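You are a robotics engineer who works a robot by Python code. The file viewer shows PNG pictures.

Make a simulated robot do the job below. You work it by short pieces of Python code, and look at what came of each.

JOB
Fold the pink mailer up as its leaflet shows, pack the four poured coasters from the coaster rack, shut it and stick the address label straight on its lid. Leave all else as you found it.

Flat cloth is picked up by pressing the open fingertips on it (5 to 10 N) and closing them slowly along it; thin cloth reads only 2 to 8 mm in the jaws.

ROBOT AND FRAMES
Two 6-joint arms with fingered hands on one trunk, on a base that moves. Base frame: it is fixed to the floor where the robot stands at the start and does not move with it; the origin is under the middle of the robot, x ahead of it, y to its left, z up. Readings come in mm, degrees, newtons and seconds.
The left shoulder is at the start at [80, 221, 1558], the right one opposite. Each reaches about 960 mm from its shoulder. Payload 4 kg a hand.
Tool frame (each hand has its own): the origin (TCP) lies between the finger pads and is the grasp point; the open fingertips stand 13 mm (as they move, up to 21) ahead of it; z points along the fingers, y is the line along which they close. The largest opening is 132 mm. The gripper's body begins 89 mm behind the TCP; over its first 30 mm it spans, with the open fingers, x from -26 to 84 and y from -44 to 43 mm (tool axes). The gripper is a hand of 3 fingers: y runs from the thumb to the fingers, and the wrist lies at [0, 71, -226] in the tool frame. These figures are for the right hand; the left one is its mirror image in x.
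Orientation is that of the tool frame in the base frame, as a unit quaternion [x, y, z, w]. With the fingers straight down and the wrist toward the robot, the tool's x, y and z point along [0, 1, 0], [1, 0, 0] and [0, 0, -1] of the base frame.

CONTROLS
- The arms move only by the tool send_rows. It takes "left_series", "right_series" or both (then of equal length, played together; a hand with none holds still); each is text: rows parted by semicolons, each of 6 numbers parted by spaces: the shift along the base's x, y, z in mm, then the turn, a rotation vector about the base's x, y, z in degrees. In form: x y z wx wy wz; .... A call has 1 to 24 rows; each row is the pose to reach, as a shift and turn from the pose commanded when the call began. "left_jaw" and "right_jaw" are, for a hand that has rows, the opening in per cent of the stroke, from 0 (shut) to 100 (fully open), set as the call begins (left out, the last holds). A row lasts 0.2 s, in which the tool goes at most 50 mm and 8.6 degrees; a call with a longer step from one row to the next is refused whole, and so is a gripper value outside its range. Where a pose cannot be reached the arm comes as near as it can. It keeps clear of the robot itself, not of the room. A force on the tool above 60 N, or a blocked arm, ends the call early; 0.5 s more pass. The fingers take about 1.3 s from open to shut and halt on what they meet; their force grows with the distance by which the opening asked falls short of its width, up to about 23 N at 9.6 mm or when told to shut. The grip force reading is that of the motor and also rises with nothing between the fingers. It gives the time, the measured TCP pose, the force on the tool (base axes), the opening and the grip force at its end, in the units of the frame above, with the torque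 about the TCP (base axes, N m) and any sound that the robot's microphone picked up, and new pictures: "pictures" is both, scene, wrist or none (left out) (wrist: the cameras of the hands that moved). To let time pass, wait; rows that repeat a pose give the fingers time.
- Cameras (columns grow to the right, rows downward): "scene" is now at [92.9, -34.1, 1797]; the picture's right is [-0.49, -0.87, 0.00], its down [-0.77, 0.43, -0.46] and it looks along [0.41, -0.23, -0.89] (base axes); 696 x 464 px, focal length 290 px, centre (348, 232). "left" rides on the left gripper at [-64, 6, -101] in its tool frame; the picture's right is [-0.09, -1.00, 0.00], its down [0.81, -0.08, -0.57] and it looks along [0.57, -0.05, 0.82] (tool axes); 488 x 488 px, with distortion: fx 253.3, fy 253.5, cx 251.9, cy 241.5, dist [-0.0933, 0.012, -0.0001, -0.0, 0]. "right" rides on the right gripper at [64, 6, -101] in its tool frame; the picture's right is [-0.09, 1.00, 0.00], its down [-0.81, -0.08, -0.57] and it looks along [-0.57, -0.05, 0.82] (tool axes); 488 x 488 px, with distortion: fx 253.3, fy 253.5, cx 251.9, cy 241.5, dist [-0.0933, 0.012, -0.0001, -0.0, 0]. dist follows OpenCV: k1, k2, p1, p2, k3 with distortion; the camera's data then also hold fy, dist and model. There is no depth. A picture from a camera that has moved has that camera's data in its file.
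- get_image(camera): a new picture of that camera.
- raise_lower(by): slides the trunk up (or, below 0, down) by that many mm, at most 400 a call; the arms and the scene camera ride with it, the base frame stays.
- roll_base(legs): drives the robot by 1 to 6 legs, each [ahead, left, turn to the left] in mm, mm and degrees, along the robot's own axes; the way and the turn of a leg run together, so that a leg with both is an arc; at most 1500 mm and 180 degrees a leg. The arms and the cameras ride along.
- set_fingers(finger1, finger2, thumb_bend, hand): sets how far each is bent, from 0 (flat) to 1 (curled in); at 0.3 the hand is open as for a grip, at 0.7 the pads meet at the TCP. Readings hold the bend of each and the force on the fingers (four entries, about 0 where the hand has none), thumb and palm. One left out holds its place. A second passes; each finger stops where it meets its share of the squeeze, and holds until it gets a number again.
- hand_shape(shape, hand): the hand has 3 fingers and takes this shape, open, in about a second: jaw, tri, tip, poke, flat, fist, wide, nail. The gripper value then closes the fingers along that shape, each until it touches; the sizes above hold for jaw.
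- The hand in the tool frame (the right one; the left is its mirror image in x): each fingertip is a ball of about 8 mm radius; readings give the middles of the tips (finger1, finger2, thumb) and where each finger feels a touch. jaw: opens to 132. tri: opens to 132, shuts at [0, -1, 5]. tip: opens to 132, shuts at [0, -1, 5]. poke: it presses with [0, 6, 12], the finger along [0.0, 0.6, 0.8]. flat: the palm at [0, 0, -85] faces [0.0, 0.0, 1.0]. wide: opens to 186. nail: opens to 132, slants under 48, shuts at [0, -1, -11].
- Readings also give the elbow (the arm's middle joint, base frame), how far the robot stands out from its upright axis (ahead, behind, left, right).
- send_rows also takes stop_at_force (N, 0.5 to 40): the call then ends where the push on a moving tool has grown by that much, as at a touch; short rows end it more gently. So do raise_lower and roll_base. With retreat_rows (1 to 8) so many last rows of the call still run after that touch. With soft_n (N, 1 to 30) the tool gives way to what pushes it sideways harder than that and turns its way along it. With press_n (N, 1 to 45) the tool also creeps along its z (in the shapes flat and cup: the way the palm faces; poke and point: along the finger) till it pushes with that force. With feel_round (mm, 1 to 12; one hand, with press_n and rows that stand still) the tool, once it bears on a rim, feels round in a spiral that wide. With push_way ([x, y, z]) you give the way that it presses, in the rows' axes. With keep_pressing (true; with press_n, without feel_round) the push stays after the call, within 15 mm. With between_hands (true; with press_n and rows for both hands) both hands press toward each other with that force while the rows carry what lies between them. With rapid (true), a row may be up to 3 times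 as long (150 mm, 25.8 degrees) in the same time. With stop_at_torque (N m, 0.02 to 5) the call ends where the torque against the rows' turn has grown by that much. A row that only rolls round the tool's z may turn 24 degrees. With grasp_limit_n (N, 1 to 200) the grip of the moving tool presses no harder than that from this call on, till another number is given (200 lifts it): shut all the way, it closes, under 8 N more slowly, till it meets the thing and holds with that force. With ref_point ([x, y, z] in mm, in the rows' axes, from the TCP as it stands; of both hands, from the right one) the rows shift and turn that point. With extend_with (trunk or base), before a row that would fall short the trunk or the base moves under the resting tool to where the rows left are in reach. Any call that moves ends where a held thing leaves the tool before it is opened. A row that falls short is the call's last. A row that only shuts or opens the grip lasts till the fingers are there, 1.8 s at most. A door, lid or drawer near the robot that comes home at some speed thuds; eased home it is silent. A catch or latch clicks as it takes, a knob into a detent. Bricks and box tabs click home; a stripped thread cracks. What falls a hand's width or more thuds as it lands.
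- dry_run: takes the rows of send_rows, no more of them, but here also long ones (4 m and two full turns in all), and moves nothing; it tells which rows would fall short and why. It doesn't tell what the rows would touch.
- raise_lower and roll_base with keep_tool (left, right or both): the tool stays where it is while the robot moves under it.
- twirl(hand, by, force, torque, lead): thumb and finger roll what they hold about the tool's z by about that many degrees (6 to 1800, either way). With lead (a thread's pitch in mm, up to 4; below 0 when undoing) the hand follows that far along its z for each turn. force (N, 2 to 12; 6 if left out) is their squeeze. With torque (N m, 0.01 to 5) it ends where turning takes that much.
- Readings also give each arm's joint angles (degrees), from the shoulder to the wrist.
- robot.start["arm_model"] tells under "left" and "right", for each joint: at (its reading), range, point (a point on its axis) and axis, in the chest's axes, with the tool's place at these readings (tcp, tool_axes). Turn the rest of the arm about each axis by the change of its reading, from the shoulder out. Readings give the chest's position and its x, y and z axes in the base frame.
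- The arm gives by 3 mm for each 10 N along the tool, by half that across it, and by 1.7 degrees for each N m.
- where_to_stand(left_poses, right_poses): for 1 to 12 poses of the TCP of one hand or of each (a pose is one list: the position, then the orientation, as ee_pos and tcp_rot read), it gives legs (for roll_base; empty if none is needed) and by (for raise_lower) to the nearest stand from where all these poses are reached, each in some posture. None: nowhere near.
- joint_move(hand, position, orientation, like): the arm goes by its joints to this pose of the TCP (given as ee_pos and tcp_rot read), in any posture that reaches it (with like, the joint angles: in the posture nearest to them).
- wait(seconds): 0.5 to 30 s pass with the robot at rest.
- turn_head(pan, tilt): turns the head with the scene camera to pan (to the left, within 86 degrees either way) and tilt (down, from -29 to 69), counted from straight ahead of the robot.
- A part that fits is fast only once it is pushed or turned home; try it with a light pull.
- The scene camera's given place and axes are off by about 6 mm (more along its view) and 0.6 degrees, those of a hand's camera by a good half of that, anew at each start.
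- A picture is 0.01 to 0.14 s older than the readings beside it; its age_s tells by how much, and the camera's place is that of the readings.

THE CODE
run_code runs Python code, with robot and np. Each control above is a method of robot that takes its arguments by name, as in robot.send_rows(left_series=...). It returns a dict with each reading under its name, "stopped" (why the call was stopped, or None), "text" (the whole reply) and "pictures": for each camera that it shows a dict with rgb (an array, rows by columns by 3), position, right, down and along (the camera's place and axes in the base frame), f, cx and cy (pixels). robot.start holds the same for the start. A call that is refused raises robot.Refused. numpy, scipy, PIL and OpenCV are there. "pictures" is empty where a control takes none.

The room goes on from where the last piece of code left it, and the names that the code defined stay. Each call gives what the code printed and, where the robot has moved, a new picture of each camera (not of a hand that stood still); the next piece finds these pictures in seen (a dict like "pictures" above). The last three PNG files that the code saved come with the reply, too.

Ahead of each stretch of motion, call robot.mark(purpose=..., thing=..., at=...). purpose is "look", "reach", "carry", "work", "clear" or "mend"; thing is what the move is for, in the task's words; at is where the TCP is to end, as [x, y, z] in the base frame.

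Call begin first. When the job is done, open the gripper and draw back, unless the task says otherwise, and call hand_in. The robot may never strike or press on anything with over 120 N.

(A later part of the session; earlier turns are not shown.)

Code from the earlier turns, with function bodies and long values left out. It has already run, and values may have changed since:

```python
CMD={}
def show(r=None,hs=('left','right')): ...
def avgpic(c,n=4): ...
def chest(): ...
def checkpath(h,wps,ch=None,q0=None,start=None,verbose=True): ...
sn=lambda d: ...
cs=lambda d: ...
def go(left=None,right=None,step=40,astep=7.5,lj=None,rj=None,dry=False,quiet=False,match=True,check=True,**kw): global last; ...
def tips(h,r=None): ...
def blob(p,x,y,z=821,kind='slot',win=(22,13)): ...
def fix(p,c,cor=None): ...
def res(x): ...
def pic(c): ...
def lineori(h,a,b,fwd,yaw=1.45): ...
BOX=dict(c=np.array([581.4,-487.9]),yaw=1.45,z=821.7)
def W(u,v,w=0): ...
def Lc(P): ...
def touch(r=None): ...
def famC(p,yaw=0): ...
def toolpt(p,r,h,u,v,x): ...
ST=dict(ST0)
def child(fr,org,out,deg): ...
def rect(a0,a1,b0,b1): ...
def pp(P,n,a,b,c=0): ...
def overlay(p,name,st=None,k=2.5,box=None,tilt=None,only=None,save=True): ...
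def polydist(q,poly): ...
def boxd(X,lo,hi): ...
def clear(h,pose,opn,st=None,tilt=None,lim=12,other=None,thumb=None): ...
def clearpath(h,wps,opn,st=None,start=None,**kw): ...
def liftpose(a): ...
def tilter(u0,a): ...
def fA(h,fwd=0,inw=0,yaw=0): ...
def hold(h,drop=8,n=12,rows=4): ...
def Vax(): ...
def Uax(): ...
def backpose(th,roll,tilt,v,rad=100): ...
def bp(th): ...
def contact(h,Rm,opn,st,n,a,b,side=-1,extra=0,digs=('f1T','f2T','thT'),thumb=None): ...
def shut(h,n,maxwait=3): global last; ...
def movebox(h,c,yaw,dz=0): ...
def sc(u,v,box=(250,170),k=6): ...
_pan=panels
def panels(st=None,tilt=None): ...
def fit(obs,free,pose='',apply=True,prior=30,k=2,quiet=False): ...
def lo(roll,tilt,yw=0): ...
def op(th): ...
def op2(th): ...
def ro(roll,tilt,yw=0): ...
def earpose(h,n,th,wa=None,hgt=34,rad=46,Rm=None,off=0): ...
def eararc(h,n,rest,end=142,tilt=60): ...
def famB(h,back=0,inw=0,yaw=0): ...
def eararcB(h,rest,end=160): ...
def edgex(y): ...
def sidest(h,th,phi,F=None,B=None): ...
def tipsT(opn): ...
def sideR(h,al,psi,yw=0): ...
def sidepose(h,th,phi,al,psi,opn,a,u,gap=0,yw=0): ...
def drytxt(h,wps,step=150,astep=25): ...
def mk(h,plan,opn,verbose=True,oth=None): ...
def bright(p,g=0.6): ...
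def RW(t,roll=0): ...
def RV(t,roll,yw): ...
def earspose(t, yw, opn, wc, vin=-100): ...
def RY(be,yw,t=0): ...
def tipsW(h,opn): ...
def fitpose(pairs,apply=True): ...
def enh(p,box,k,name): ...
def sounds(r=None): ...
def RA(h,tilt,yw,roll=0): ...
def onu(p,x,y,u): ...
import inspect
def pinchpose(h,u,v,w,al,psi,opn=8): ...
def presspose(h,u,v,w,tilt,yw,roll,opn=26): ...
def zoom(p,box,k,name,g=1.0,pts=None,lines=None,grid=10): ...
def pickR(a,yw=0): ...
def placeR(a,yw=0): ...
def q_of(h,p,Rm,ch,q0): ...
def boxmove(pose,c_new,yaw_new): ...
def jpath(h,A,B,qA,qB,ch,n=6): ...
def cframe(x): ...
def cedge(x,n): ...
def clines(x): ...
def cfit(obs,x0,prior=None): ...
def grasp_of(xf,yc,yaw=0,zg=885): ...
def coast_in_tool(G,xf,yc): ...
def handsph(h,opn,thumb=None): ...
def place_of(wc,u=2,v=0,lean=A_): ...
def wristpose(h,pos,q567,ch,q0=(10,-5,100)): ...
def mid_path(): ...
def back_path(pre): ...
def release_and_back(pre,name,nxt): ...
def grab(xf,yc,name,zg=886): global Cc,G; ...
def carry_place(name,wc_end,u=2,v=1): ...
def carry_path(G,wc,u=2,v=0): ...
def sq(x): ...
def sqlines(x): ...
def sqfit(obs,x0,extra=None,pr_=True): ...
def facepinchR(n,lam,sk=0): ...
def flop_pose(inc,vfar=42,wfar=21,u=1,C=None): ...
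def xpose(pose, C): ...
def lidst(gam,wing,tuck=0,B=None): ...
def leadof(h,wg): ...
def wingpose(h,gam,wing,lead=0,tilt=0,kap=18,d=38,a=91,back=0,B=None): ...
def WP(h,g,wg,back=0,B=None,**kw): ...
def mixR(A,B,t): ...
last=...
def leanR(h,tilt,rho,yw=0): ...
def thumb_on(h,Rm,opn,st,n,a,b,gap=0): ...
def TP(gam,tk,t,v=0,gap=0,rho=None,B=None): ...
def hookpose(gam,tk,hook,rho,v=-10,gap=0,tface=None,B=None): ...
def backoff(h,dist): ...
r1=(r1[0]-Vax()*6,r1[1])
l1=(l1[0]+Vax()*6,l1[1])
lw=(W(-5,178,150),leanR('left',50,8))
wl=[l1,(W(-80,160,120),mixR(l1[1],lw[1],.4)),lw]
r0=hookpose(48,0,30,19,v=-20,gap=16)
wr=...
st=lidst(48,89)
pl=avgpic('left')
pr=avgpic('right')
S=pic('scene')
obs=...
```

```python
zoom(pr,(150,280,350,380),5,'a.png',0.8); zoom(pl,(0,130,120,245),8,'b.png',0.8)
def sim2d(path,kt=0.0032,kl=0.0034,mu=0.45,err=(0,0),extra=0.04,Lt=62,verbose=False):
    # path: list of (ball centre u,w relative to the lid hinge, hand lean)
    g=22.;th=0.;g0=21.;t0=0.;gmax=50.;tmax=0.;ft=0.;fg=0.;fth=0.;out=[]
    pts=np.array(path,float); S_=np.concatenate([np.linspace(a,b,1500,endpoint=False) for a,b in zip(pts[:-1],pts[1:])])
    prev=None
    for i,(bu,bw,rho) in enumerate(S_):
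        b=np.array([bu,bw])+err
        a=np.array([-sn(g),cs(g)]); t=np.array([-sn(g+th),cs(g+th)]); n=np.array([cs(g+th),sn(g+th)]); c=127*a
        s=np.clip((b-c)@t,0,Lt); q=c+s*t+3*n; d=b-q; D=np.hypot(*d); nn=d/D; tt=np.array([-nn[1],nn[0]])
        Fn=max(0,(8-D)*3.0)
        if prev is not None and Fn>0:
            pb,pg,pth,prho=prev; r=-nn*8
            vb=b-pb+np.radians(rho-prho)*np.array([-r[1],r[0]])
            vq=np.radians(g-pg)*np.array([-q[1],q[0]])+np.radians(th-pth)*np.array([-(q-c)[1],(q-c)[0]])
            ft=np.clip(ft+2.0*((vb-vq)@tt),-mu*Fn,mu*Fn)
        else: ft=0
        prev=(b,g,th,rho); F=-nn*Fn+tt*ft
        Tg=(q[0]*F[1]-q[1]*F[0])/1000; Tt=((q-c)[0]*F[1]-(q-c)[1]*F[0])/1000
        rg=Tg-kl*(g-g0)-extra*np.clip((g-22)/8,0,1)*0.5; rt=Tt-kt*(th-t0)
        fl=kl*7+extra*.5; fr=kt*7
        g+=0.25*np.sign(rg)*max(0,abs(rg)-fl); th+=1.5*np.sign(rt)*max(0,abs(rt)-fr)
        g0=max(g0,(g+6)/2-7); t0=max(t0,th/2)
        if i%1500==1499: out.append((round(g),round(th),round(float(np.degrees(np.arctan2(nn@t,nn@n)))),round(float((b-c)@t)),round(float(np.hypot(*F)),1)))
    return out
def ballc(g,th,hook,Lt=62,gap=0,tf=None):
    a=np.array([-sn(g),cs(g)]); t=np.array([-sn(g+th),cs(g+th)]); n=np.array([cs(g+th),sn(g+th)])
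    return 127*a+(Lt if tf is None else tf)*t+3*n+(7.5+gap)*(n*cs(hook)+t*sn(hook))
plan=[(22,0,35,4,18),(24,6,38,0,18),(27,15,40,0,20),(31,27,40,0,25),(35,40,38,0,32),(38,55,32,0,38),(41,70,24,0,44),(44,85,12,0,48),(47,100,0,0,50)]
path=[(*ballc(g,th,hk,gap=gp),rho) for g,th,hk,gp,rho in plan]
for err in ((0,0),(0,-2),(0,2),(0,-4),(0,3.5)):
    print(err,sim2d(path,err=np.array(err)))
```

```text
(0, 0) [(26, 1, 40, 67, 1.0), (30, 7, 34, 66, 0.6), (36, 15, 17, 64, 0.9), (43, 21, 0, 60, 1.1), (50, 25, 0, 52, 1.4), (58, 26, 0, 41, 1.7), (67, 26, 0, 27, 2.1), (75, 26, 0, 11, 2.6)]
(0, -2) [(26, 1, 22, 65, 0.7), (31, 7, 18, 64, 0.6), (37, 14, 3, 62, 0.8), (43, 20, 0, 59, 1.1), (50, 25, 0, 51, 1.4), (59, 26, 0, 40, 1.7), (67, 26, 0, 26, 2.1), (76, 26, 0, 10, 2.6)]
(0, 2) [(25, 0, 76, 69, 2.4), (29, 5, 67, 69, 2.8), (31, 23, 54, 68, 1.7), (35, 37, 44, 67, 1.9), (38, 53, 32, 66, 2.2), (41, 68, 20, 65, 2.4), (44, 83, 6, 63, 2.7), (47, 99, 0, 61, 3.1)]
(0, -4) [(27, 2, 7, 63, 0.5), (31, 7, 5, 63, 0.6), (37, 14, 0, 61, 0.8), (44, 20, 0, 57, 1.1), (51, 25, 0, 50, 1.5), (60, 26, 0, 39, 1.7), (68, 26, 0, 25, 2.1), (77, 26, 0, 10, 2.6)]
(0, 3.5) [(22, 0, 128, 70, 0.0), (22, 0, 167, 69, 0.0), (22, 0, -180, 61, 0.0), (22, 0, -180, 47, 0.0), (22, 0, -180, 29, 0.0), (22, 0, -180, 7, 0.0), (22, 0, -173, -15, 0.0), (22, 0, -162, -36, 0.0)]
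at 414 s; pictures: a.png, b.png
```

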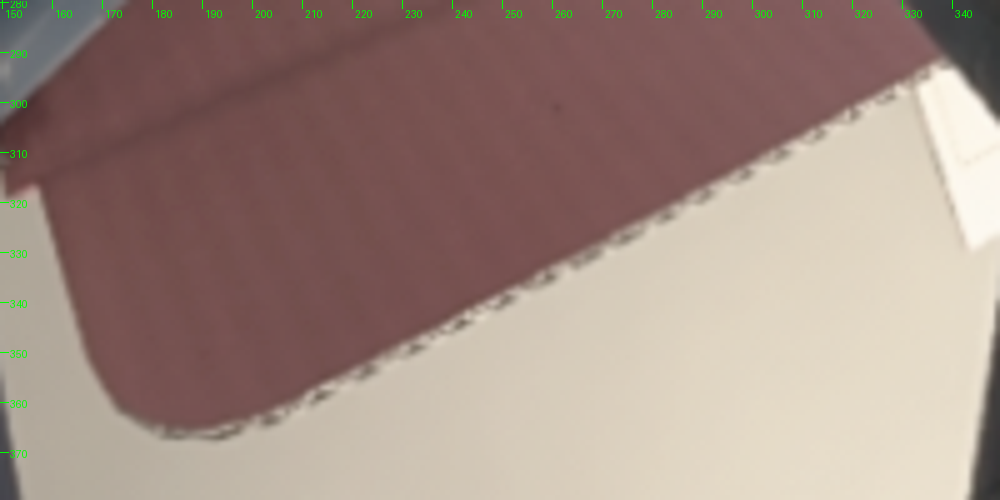

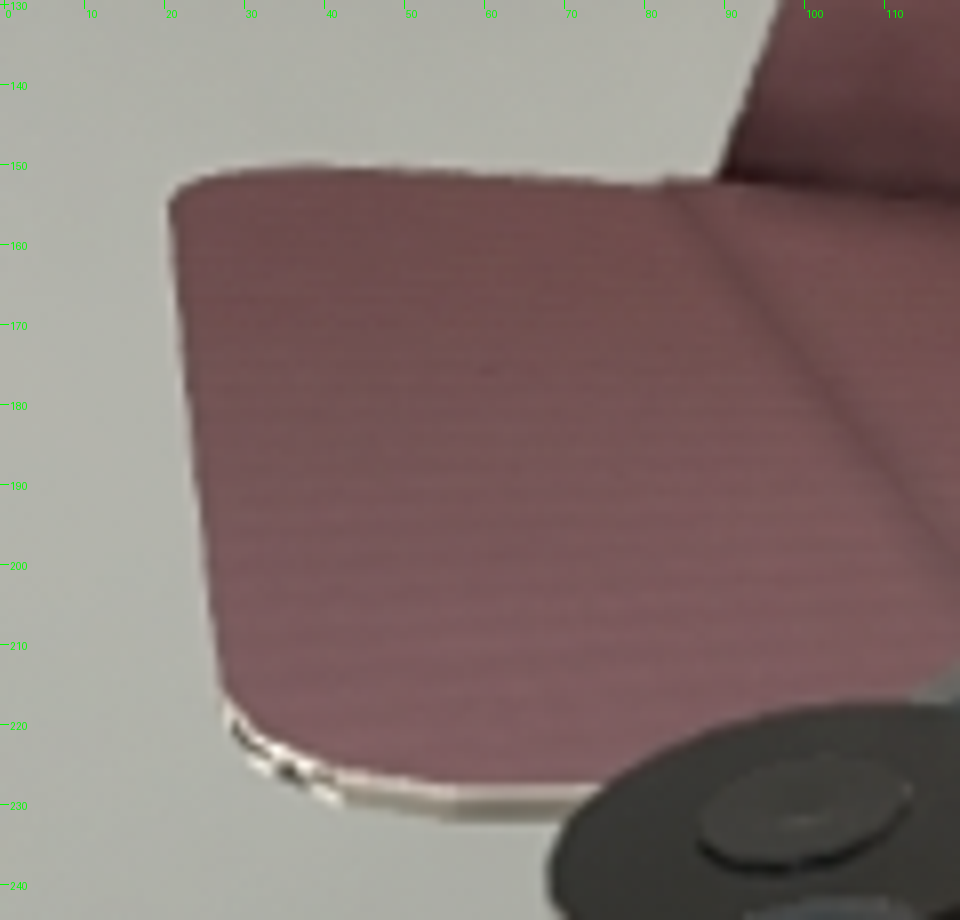

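```python
ST.update(tuck=0); G0=ST['lid']+ST['B']-90; print(G0)
ch=chest()
for kap,a,tilt in ((55,74,18),(62,72,18),(62,72,26),(68,72,22)):
    ps=wingpose('left',G0+1,81,0,tilt,kap=kap,d=43,a=a)
    print(kap,a,tilt,ps[0].round(),(ps[0]+ps[1]@[0,71,-226]).round(),q_of('left',*ps,ch,[-40,-15,0,95,-70,-70,0]))
    for tk in (90,105,120): print('    ',tk,clear('left',ps,4,lidst(G0+1,81,tk),lim=25))
def TP(gam,tk,t,v=-10,gap=0,rho=None,B=None):
    nu=gam+tk-90; rho=np.interp(nu,[-70,-30,0,30,77],[12,16,22,30,47]) if rho is None else rho
    return thumb_on('right',leanR('right',28,rho),34,lidst(gam,81,tk,B=B),'tuck',t,v,gap)
q=[-25,-10,0,131,-19,-107,-74]
for tk,t in ((0,50),(20,50),(45,49),(70,47),(95,44),(115,42)):
    ps=TP(G0+1,tk,t,v=-25); e,q=q_of('right',*ps,ch,q); print(tk,ps[0].round(),(ps[0]+ps[1]@[0,71,-226]).round(),e,q,clear('right',ps,34,lidst(G0+1,81,tk),lim=14,other=(wingpose('left',G0+1,81,0,18,kap=62,d=43,a=72),4)))
```

```text
22.133335953911967
55 74 18 [ 599. -414.  943.] [ 368. -395.  992.] (np.float64(0.0), [-42, -20, 0, 91, -90, -59, 9])
     90 {'tuck': (14, 'f21'), 'wL': (-1, 'f2T')}
     105 {'tuck': (5, 'f21'), 'wL': (-1, 'f2T')}
     120 {'tuck': (-1, 'f22'), 'wL': (-1, 'f2T')}
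62 72 18 [ 600. -414.  940.] [ 365. -392.  961.] (np.float64(0.0), [-42, -19, 0, 84, -100, -61, 21])
     90 {'tuck': (20, 'f21'), 'wL': (-1, 'f1T'), 'sL': (24, 'f1T'), 'iL': (24, 'f1T')}
     105 {'tuck': (10, 'f22'), 'wL': (-1, 'f1T'), 'sL': (24, 'f1T'), 'iL': (24, 'f1T')}
     120 {'tuck': (2, 'f22'), 'wL': (-1, 'f1T'), 'sL': (24, 'f1T'), 'iL': (24, 'f1T')}
62 72 26 [ 600. -414.  940.] [ 370. -359.  963.] (np.float64(0.0), [-34, -21, 0, 86, -109, -46, 26])
     90 {'tuck': (22, 'f21'), 'wL': (-1, 'f1T'), 'sL': (24, 'f1T'), 'iL': (24, 'f1T')}
     105 {'tuck': (11, 'f22'), 'wL': (-1, 'f1T'), 'sL': (24, 'f1T'), 'iL': (24, 'f1T')}
     120 {'tuck': (5, 'f22'), 'wL': (-1, 'f1T'), 'sL': (24, 'f1T'), 'iL': (24, 'f1T')}
68 72 22 [ 600. -414.  940.] [ 366. -374.  937.] (np.float64(0.0), [-38, -18, 0, 79, -113, -58, 34])
     90 {'F': (23, 'f10'), 'eFL': (24, 'f11'), 'wL': (-1, 'f1T'), 'oL': (20, 'f10'), 'sL': (18, 'f11'), 'iL': (19, 'f11')}
     105 {'F': (23, 'f10'), 'eFL': (24, 'f11'), 'tuck': (13, 'f22'), 'wL': (-1, 'f1T'), 'oL': (20, 'f10'), 'sL': (18, 'f11'), 'iL': (19, 'f11')}
     120 {'F': (23, 'f10'), 'eFL': (24, 'f11'), 'tuck': (5, 'f22'), 'wL': (-1, 'f1T'), 'oL': (20, 'f10'), 'sL': (18, 'f11'), 'iL': (19, 'f11')}
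0 [ 614. -525. 1073.] [ 567. -571. 1300.] 0.1 [-19, 6, 0, 119, -16, -115, -81] {'tuck': (0, 'thT')}
20 [ 597. -526. 1066.] [ 542. -573. 1292.] 0.0 [-20, 2, 0, 122, -17, -113, -80] {'tuck': (0, 'thT')}
45 [ 581. -527. 1050.] [ 513. -574. 1272.] 0.0 [-21, -4, 0, 124, -17, -107, -77] {'tuck': (0, 'thT')}
70 [ 573. -527. 1030.] [ 486. -576. 1244.] 0.0 [-23, -9, 0, 125, -19, -98, -74] {'tuck': (0, 'thT')}
95 [ 575. -527. 1010.] [ 463. -577. 1212.] 0.0 [-24, -14, 0, 124, -21, -86, -69] {'tuck': (0, 'thT')}
115 [ 581. -527.  996.] [ 445. -578. 1183.] 0.0 [-26, -18, 0, 122, -25, -75, -63] {'tuck': (0, 'thT')}
at 414 s; pictures: none, as the robot has not moved
```

```python
def LP(gam,wg,back=0,tilt=18): return wingpose('left',gam,wg,0,tilt,kap=63,d=43,a=72,back=back)
lpre=LP(G0,79.5,back=45)
wl=[(W(-35,150,135),mixR(CMD['left'][1],lpre[1],.55)),lpre]
rpre=TP(G0,0,51,v=-28,gap=7,rho=14)
wr=[(W(-55,-40,268),leanR('right',33,24)),(W(8,-30,276),leanR('right',34,20)),rpre]
clearpath('left',wl,27,lim=20,other=(CMD['right'],34)); clearpath('left',[LP(G0,79.5)],27,start=lpre,lim=12)
clearpath('right',wr,34,lim=20,other=(lpre,27)); checkpath('left',wl+[LP(G0,79.5)]); checkpath('right',wr)
print(drytxt('left',wl+[LP(G0,79.5)])); print(drytxt('right',wr)); print(Lc(rpre[0]))
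```

```text
left clear {'wL': (13, 'f2T', 13)} of 17
left clear {'wL': (4, 'f2T', 1)} of 5
right clear {'tuck': (7, 'thT', 12)} of 18
left worst 0.0 end q [ -40.  -19.    0.   85. -102.  -58.   21.] min [ -45.  -31.    0.   85. -102.  -87.  -89.] max [  3. -11.   0. 118.   8. -39.  22.]
right worst 0.0 end q [ -18.    6.    0.  119.  -17. -114.  -82.] min [ -18.  -16.    0.  119.  -17. -114.  -85.] max [ -12.    6.    0.  137.   -9. -101.  -79.]
every row is in reach
every row is in reach
[ 19.21  -7.37 254.55]
at 414 s; pictures: scene
```

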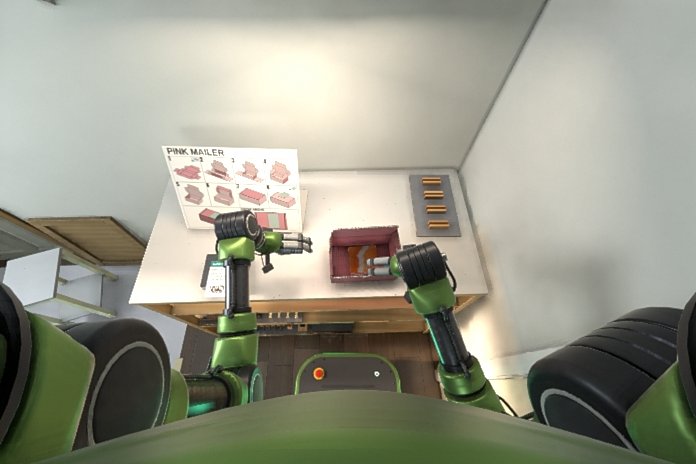

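```python
def LPb(gam,wg,back):
    ps=LP(gam,wg); z0=LP(gam,wg,tilt=0)[1][:,2]; return (ps[0]-z0*back,ps[1])
lpre=LPb(G0,79.5,42); lg=LP(G0,79.5)
wl=[(W(-40,152,135),mixR(CMD['left'][1],lpre[1],.55)),lpre,(lg[0],lg[1],12)]
clearpath('left',wl,27,lim=20,other=(CMD['right'],34))
robot.mark(purpose='reach',thing='left wing and tuck flap of the lid',at=rpre[0].tolist())
go(left=wl,right=[(w_[0],w_[1],16) for w_ in wr],lj=20,step=30,astep=8.4)
go(left=[(None,None)]*2,lj=0,grasp_limit_n=10,check=False,quiet=True)
t=0
while last['left_grip_force']<7 and t<3: last=robot.wait(seconds=0.5); t+=.5
show(hs=['left']); touch()
pl=pic('left'); overlay(pl,'b.png',k=2); pr=pic('right'); overlay(pr,'c.png',k=2)
```

```text
left clear {'wL': (10, 'f2T', 19)} of 22
left pos [ 600.8 -412.7  941.6] z [0.91, -0.41, -0.1] y [-0.42, -0.91, -0.04] F [-1.5, 0.9, -0.2] open 25.2 grip 0.1 ff [0.0, 0.0, 0.1, 0.1, 0.0, 0.0] q [-40.0, -20.0, 0.0, 85.0, -102.0, -58.0, 22.0]
right pos [ 623.7 -528.4 1075.9] z [0.18, 0.49, -0.85] y [-0.17, 0.87, 0.46] F [0.0, -0.1, 0.2] open 33.7 grip 0.0 ff [0.1, 0.0, 0.1, 0.1, 0.1, 0.0] q [-18.0, 6.0, 0.0, 119.0, -16.0, -113.0, -82.0]
t 418.3 stopped None ["left joints allow a turn about the tool's z of: [60.0, -260.0]", "right joints allow a turn about the tool's z of: [0.0, -90.0]", 'stops so far: 2, the hardest at 67 N']
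left pos [ 601.3 -413.   941.6] z [0.91, -0.41, -0.1] y [-0.42, -0.91, -0.04] F [0.9, -0.7, 0.3] open 2.5 grip 10.5 ff [4.2, 4.1, 0.1, 0.0, 7.6, 0.0] q [-40.0, -20.0, 0.0, 85.0, -102.0, -58.0, 22.0]
t 420.1 stopped None ["left joints allow a turn about the tool's z of: [60.0, -260.0]", 'stops so far: 2, the hardest at 67 N']
['left_touch: [[-11.6, 3.5, 3.1], [11.5, 4.0, 3.5], [-0.2, -1.4, 4.8]]']
at 420 s; pictures: scene, right, left, b.png, c.png
```

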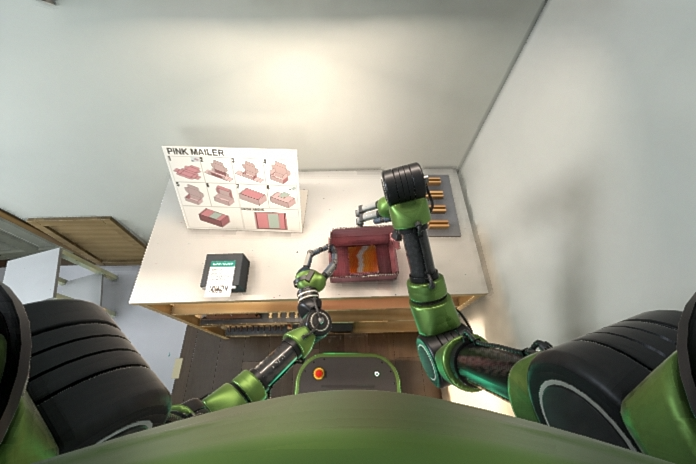

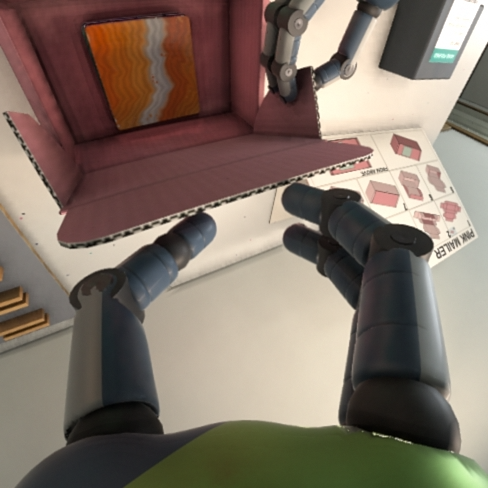

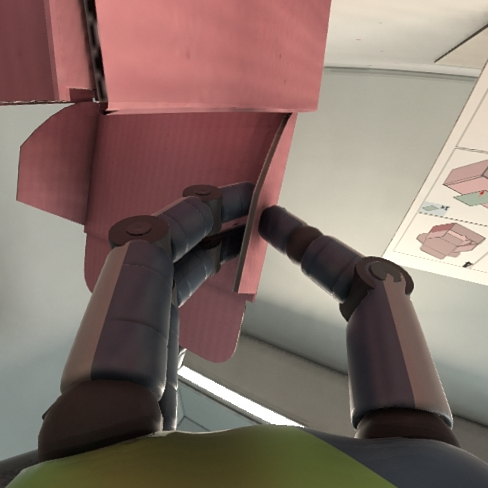

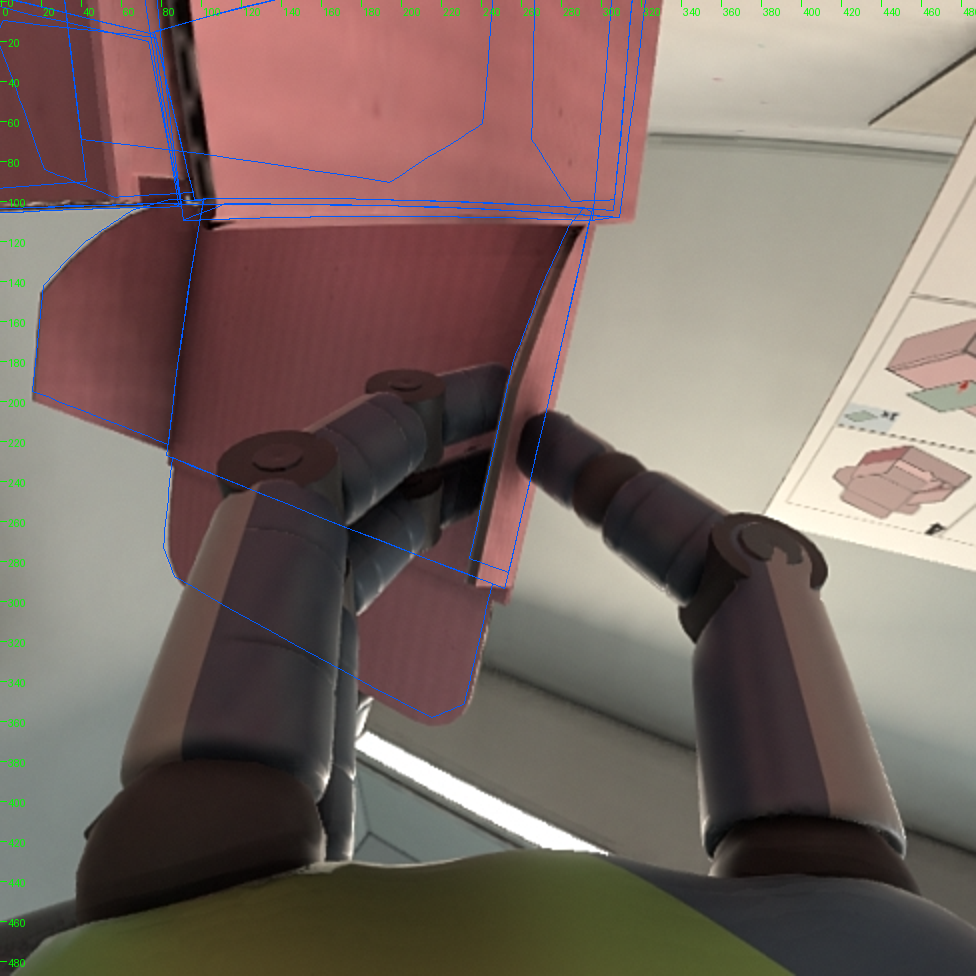

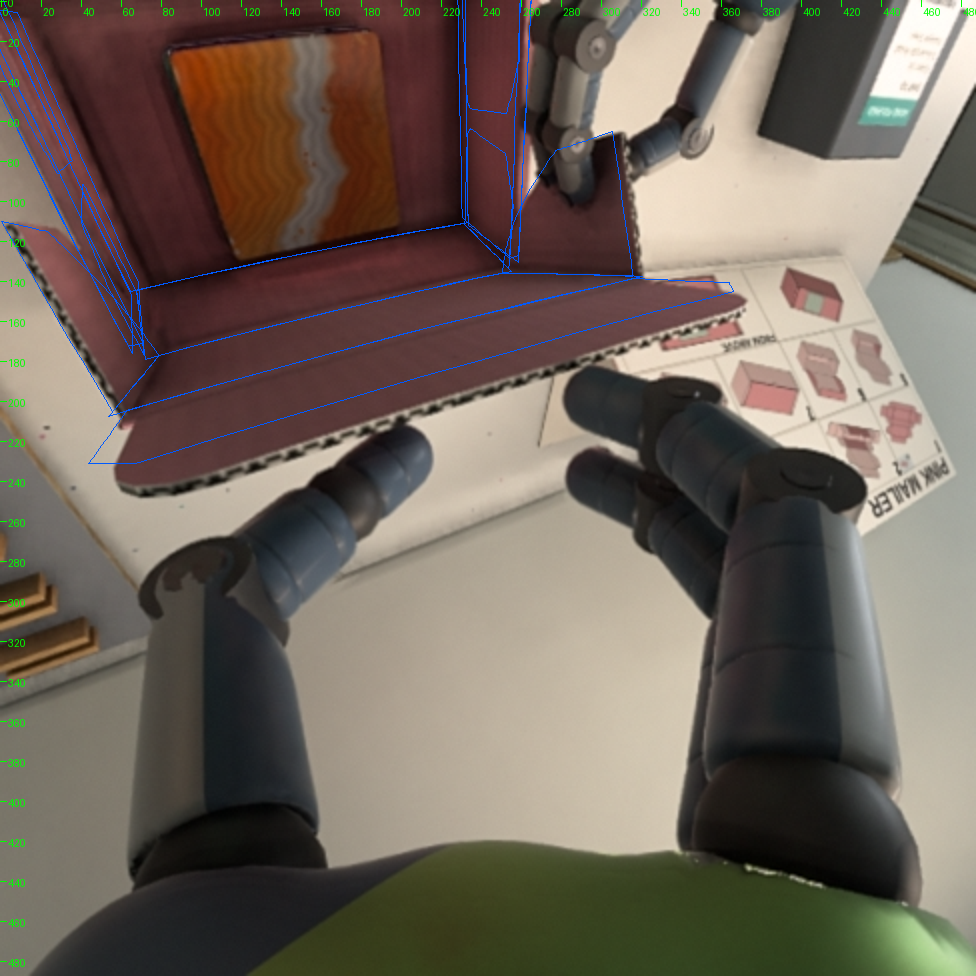

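```python
plan=[(2,51),(14,50.5),(27,50),(40,49),(53,48),(66,47),(79,46),(92,44.5),(104,43)]
wr=[TP(G0+1,tk,t,v=np.interp(tk,[0,104],[-28,-15])) for tk,t in plan]
robot.mark(purpose='work',thing='tuck flap of the mailer lid',at=wr[-1][0].tolist())
go(right=wr,step=7,astep=8.4); touch(); show(hs=['left']); print(sounds())
st=lidst(G0+2,81,100)
pl=pic('left'); overlay(pl,'b.png',st=st,k=2); pr=pic('right'); overlay(pr,'c.png',st=st,k=2); S=pic('scene'); overlay(S,'a.png',st=st,k=8,box=(300,205,425,315))
```

```text
right pos [ 576.8 -520.1 1003.2] z [0.45, 0.5, -0.75] y [-0.3, 0.87, 0.4] F [-1.4, 0.5, 2.4] open 32.9 grip 0.1 ff [0.0, 0.0, 0.0, 0.0, 3.0, 0.1] q [-27.0, -15.0, 0.0, 123.0, -24.0, -82.0, -65.0]
t 424.3 stopped None ["right joints allow a turn about the tool's z of: [260.0, -70.0]", 'stops so far: 2, the hardest at 67 N']
['left_touch: [[-12.2, 3.7, 2.9], [11.2, 3.4, 3.2], [-0.3, -1.1, 5.6]]', 'right_touch: [-, -, [-5.5, -29.1, 14.4]]']
left pos [ 600.8 -412.8  941.8] z [0.91, -0.41, -0.1] y [-0.42, -0.91, -0.04] F [0.7, -0.6, 0.0] open 1.9 grip 10.0 ff [4.5, 4.0, 0.1, 0.0, 8.5, 0.0] q [-40.0, -20.0, 0.0, 85.0, -102.0, -58.0, 22.0]
t 424.3 stopped None ["right joints allow a turn about the tool's z of: [260.0, -70.0]", 'stops so far: 2, the hardest at 67 N']
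[]
at 424 s; pictures: scene, right, b.png, c.png, a.png
```

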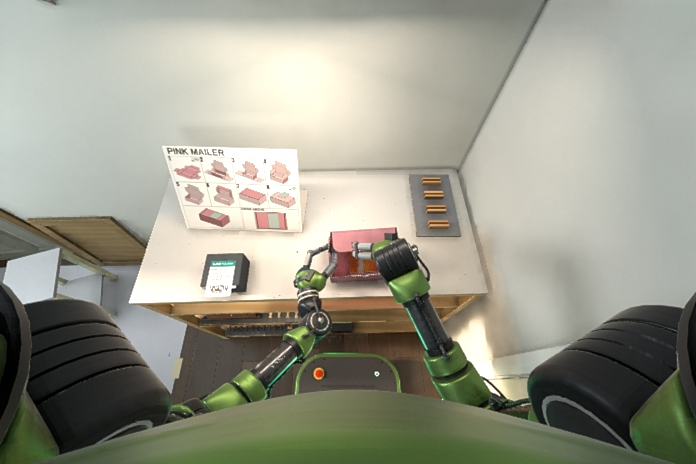

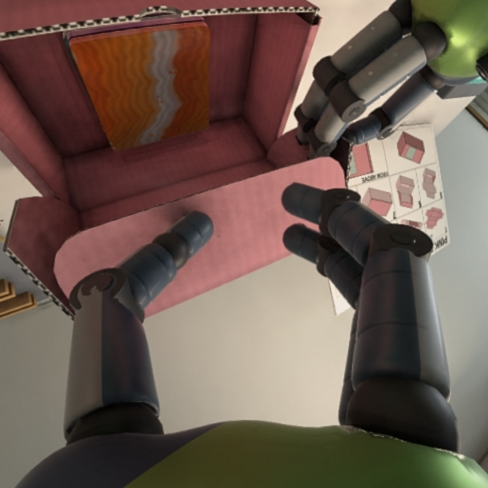

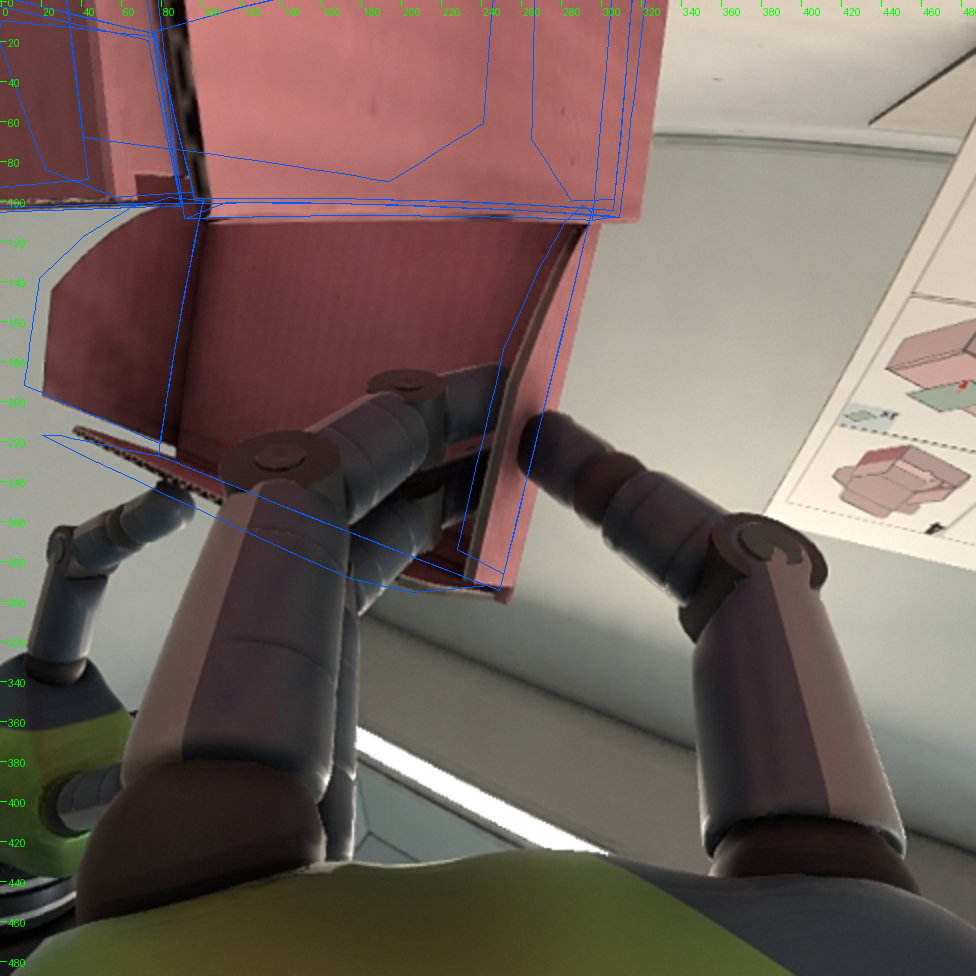

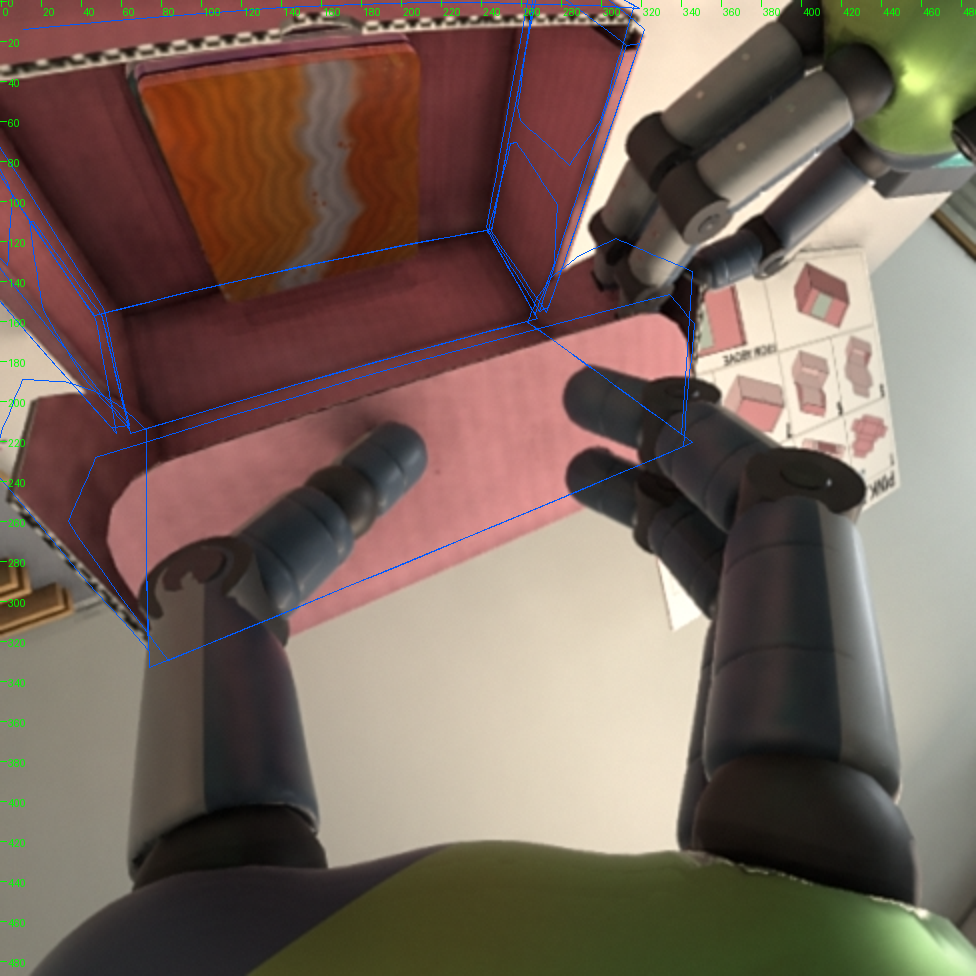

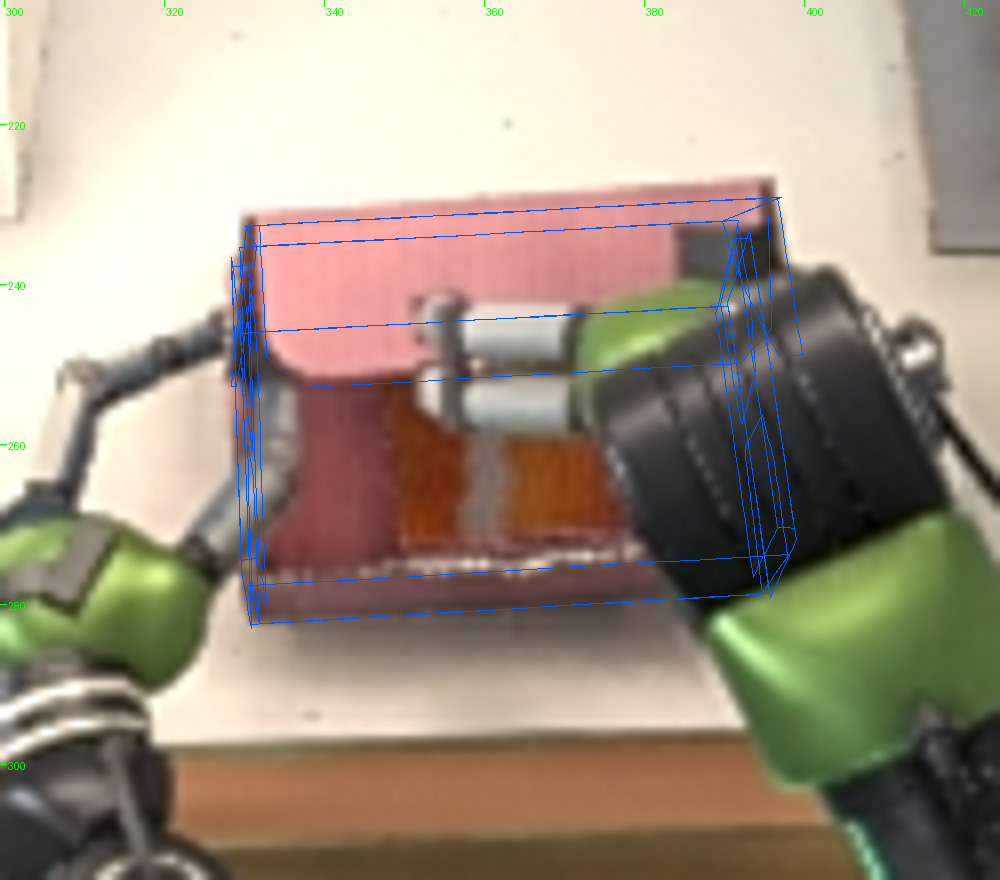

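```python
src=inspect.getsource(_pan).replace('def panels','def _pan').replace("rect(0,127,-97,97)","rect(0,129,-97,97)").replace("child(lid,(127,0)","child(lid,(129,0)").replace("(58,57),(58,101),(0,121)","(58,58),(58,103),(0,123)")
exec(src,globals())
ST.update(lidst(22,80,102))
obs=[(pl,'wR',58,103,44,412),(pl,'wR',58,58,52,292),(pl,'wL',58,103,468,586),(pl,'lid',129,97,506,601),(pl,'lid',0,97,590,222),(pr,'wR',58,103,8,497),(pr,'wR',58,58,35,400),(pr,'tuck',56.5,-88.5,122,497),(pr,'tuck',56.5,88.5,678,322),(pr,'base',66.3,100,488,232)]
fit(obs,['wL','wR','lid','tuck'],pose='x y')
P=panels(); O,A,Bx,N=P['tuck'][0]; tt=tips('right')[2]; print('thumb on tuck t,v,n',(tt-O)@A,(tt-O)@Bx,(tt-O)@N)
def BP(gam,a=45,v=25,gap=0,B=None):
    return thumb_on('left',RA('left',33,-32,0),34,lidst(gam,88,100,B=B),'lid',a,v,gap)
print(BP(45)[1].round(2))
for g,tk,t in ((30,103,42),(45,102,38),(57,102,32),(68,102,25),(72,100,22)):
    r_=TP(g,tk,t,v=-12); l_=BP(g); st=lidst(g,88,tk)
    print(g,'R',q_of('right',*r_,ch,last['right_joint angles']),clear('right',r_,34,st,lim=12,other=(l_,34)),'L',q_of('left',*l_,ch,[-20,10,0,90,-10,-90,-110]),clear('left',l_,34,st,lim=12),'tip',Lc(pp(panels(st),'tuck',61,0)).round())
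```

```text
{'wL': 83.3, 'wR': 79.5, 'lid': 24.9, 'tuck': 115.6} {'c': [599.3, -517.3], 'yaw': 3.2, 'z': 822.5, 'pitch': 0, 'roll': 0, 'dz': 0} res [2.19 4.57 1.79 6.17 8.62 3.47 2.43 5.46 0.65 3.61]
thumb on tuck t,v,n 48.80825827379408 -23.290213089156126 -14.844425318846827
[[ 0.88 -0.4  -0.26]
 [-0.48 -0.74 -0.48]
 [ 0.    0.54 -0.84]]
30 R (np.float64(0.0), [-30, -19, 0, 123, -26, -79, -60]) {'tuck': (0, 'thT')} L (np.float64(0.0), [-23, 21, 0, 77, -7, -98, -97]) {'lid': (-9, 'f12'), 'tuck': (10, 'f11')} tip [-36.   0. 138.]
45 R (np.float64(0.0), [-35, -24, 0, 120, -32, -70, -50]) {'tuck': (0, 'thT')} L (np.float64(0.0), [-24, 19, 0, 79, -7, -98, -96]) {'lid': (-3, 'f1T')} tip [-51.   0. 108.]
57 R (np.float64(0.0), [-38, -27, 0, 116, -38, -63, -41]) {'tuck': (0, 'thT')} L (np.float64(0.0), [-24, 18, 0, 80, -7, -97, -96]) {'lid': (0, 'thT')} tip [-57.   0.  81.]
68 R (np.float64(0.0), [-40, -28, 0, 112, -44, -59, -33]) {'tuck': (0, 'thT')} L (np.float64(0.0), [-24, 17, 0, 80, -7, -96, -95]) {'lid': (0, 'thT')} tip [-57.   0.  56.]
72 R (np.float64(0.0), [-40, -28, 0, 111, -44, -59, -32]) {'tuck': (0, 'thT')} L (np.float64(0.0), [-24, 17, 0, 80, -7, -96, -95]) {'lid': (0, 'thT')} tip [-58.   0.  47.]
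at 424 s; pictures: none, as the robot has not moved
```

```python
BOX['c']=np.array([602.5,-519.5]); ST.update(lidst(21,80,106))
def BP(gam,a=45,v=28,gap=0,B=None):
    return thumb_on('left',RA('left',36,-12,0),34,lidst(gam,88,100,B=B),'lid',a,v,gap)
for g,tk,t in ((45,102,38),(57,102,32),(68,102,25)):
    r_=TP(g,tk,t,v=-15); l_=BP(g); st=lidst(g,88,tk)
    print(g,clear('right',r_,34,st,lim=25,other=(l_,34)),'L',q_of('left',*l_,ch,[-20,10,0,90,-10,-90,-110]),clear('left',l_,34,st,lim=12))
l1=LPb(21,80,42); l1=(l1[0]+Vax()*6,l1[1]); lside=(W(25,165,140),leanR('left',45,5,-8))
wl=[l1,(W(-35,158,128),mixR(l1[1],lside[1],.45)),lside]
clearpath('left',wl[:1],20,lim=12); 
for g in (22,34,45): clearpath('left',wl[1:],34,lidst(g,84,104),start=l1,lim=20,other=(TP(g,104,42,v=-15),34))
checkpath('left',wl+[BP(45,gap=6)]); clearpath('left',[(W(62,85,135),mixR(lside[1],BP(45)[1],.6)),BP(45,gap=5)],34,lidst(45,88,102),start=lside,lim=20,other=(TP(45,102,38,v=-15),34))
```

```text
45 {'tuck': (0, 'thT')} L (np.float64(0.0), [-22, 16, 0, 82, -4, -100, -77]) {'lid': (0, 'thT')}
57 {'lid': (20, 'f2T'), 'tuck': (0, 'thT')} L (np.float64(0.0), [-22, 15, 0, 83, -4, -99, -77]) {'lid': (0, 'thT')}
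68 {'F': (19, 'thT'), 'lid': (15, 'f2T'), 'tuck': (0, 'thT')} L (np.float64(0.0), [-23, 14, 0, 83, -4, -99, -77]) {'lid': (0, 'thT')}
left clear {'tuck': (12, 'f22', 0), 'wL': (5, 'f2T', 1)} of 5
left clear {'wL': (13, 'f2T', 2)} of 18
left clear {'tuck': (4, 'f2T', 0), 'wL': (7, 'f1T', 0)} of 18
left clear {'tuck': (2, 'f1T', 0), 'wL': (2, 'f1T', 0)} of 18
left worst 0.0 end q [ -22.   17.    0.   82.   -4. -100.  -78.] min [ -46.  -31.    0.   82. -100. -100.  -95.] max [  1.  17.   0. 117.   5. -39.  20.]
left clear {'lid': (5, 'thT', 16), 'wL': (17, 'f1T', 4)} of 17
at 424 s; pictures: none, as the robot has not moved
```

```python
import inspect
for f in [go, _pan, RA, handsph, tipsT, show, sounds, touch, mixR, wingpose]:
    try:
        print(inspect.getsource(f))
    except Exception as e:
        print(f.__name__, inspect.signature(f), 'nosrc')
show()
ps_=avgpic('scene'); overlay(ps_,'a.png',k=8,box=(300,205,425,315))
pl=avgpic('left'); overlay(pl,'b.png',k=2)
pr=avgpic('right'); overlay(pr,'c.png',k=2)
```

```text
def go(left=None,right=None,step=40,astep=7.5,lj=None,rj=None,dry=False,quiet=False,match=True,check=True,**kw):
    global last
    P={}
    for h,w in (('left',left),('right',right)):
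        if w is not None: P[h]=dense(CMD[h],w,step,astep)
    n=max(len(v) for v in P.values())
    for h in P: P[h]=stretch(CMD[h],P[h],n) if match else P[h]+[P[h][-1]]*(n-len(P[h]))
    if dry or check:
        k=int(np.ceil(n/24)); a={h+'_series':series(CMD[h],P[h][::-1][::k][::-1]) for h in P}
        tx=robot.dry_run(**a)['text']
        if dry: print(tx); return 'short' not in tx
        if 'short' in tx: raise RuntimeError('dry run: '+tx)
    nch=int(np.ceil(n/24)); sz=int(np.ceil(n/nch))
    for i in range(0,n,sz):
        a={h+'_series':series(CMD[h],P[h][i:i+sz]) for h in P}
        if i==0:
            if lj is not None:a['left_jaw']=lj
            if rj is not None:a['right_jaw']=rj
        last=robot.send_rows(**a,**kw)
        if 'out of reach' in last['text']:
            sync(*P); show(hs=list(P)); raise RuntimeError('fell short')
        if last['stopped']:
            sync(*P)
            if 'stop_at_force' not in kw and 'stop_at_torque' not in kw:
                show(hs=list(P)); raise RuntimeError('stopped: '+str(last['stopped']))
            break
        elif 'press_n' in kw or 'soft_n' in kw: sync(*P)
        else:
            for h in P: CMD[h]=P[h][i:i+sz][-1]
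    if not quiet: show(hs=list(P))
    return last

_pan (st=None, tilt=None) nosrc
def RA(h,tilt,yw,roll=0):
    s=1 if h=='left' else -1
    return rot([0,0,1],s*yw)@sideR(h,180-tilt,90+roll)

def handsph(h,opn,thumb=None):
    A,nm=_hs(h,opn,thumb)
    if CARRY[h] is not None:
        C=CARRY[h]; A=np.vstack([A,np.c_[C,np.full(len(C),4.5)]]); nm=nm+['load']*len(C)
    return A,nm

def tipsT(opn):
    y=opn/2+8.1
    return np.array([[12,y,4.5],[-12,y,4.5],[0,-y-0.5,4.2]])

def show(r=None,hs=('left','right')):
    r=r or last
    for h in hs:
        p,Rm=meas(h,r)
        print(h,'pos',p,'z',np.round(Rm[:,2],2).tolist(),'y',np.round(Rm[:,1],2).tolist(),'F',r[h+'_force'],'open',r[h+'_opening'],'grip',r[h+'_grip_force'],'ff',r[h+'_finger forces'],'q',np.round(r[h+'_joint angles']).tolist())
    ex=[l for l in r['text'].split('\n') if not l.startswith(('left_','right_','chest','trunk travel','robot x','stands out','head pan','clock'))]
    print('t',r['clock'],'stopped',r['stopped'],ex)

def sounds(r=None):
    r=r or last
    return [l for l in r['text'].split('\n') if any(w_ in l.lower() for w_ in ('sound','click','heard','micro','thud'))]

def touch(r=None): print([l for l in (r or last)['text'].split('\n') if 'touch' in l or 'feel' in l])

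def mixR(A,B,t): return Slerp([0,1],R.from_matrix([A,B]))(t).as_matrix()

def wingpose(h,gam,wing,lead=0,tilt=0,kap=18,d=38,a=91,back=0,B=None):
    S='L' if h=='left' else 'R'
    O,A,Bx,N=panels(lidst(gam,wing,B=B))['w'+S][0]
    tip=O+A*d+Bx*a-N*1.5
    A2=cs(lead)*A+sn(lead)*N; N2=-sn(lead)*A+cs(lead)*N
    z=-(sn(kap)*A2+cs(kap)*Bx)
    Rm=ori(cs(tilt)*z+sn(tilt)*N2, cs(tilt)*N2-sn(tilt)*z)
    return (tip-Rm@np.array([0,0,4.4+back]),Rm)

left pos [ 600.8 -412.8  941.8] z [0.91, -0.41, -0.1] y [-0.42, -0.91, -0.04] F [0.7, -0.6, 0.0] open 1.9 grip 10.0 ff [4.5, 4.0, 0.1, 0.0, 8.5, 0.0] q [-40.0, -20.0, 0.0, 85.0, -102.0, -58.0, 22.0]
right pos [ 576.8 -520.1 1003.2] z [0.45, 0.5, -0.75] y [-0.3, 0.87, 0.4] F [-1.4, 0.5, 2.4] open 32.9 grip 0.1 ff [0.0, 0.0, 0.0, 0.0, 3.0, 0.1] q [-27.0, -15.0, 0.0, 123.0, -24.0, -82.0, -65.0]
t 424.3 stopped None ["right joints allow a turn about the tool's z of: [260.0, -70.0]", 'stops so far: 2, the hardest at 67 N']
at 424 s; pictures: a.png, b.png, c.png
```

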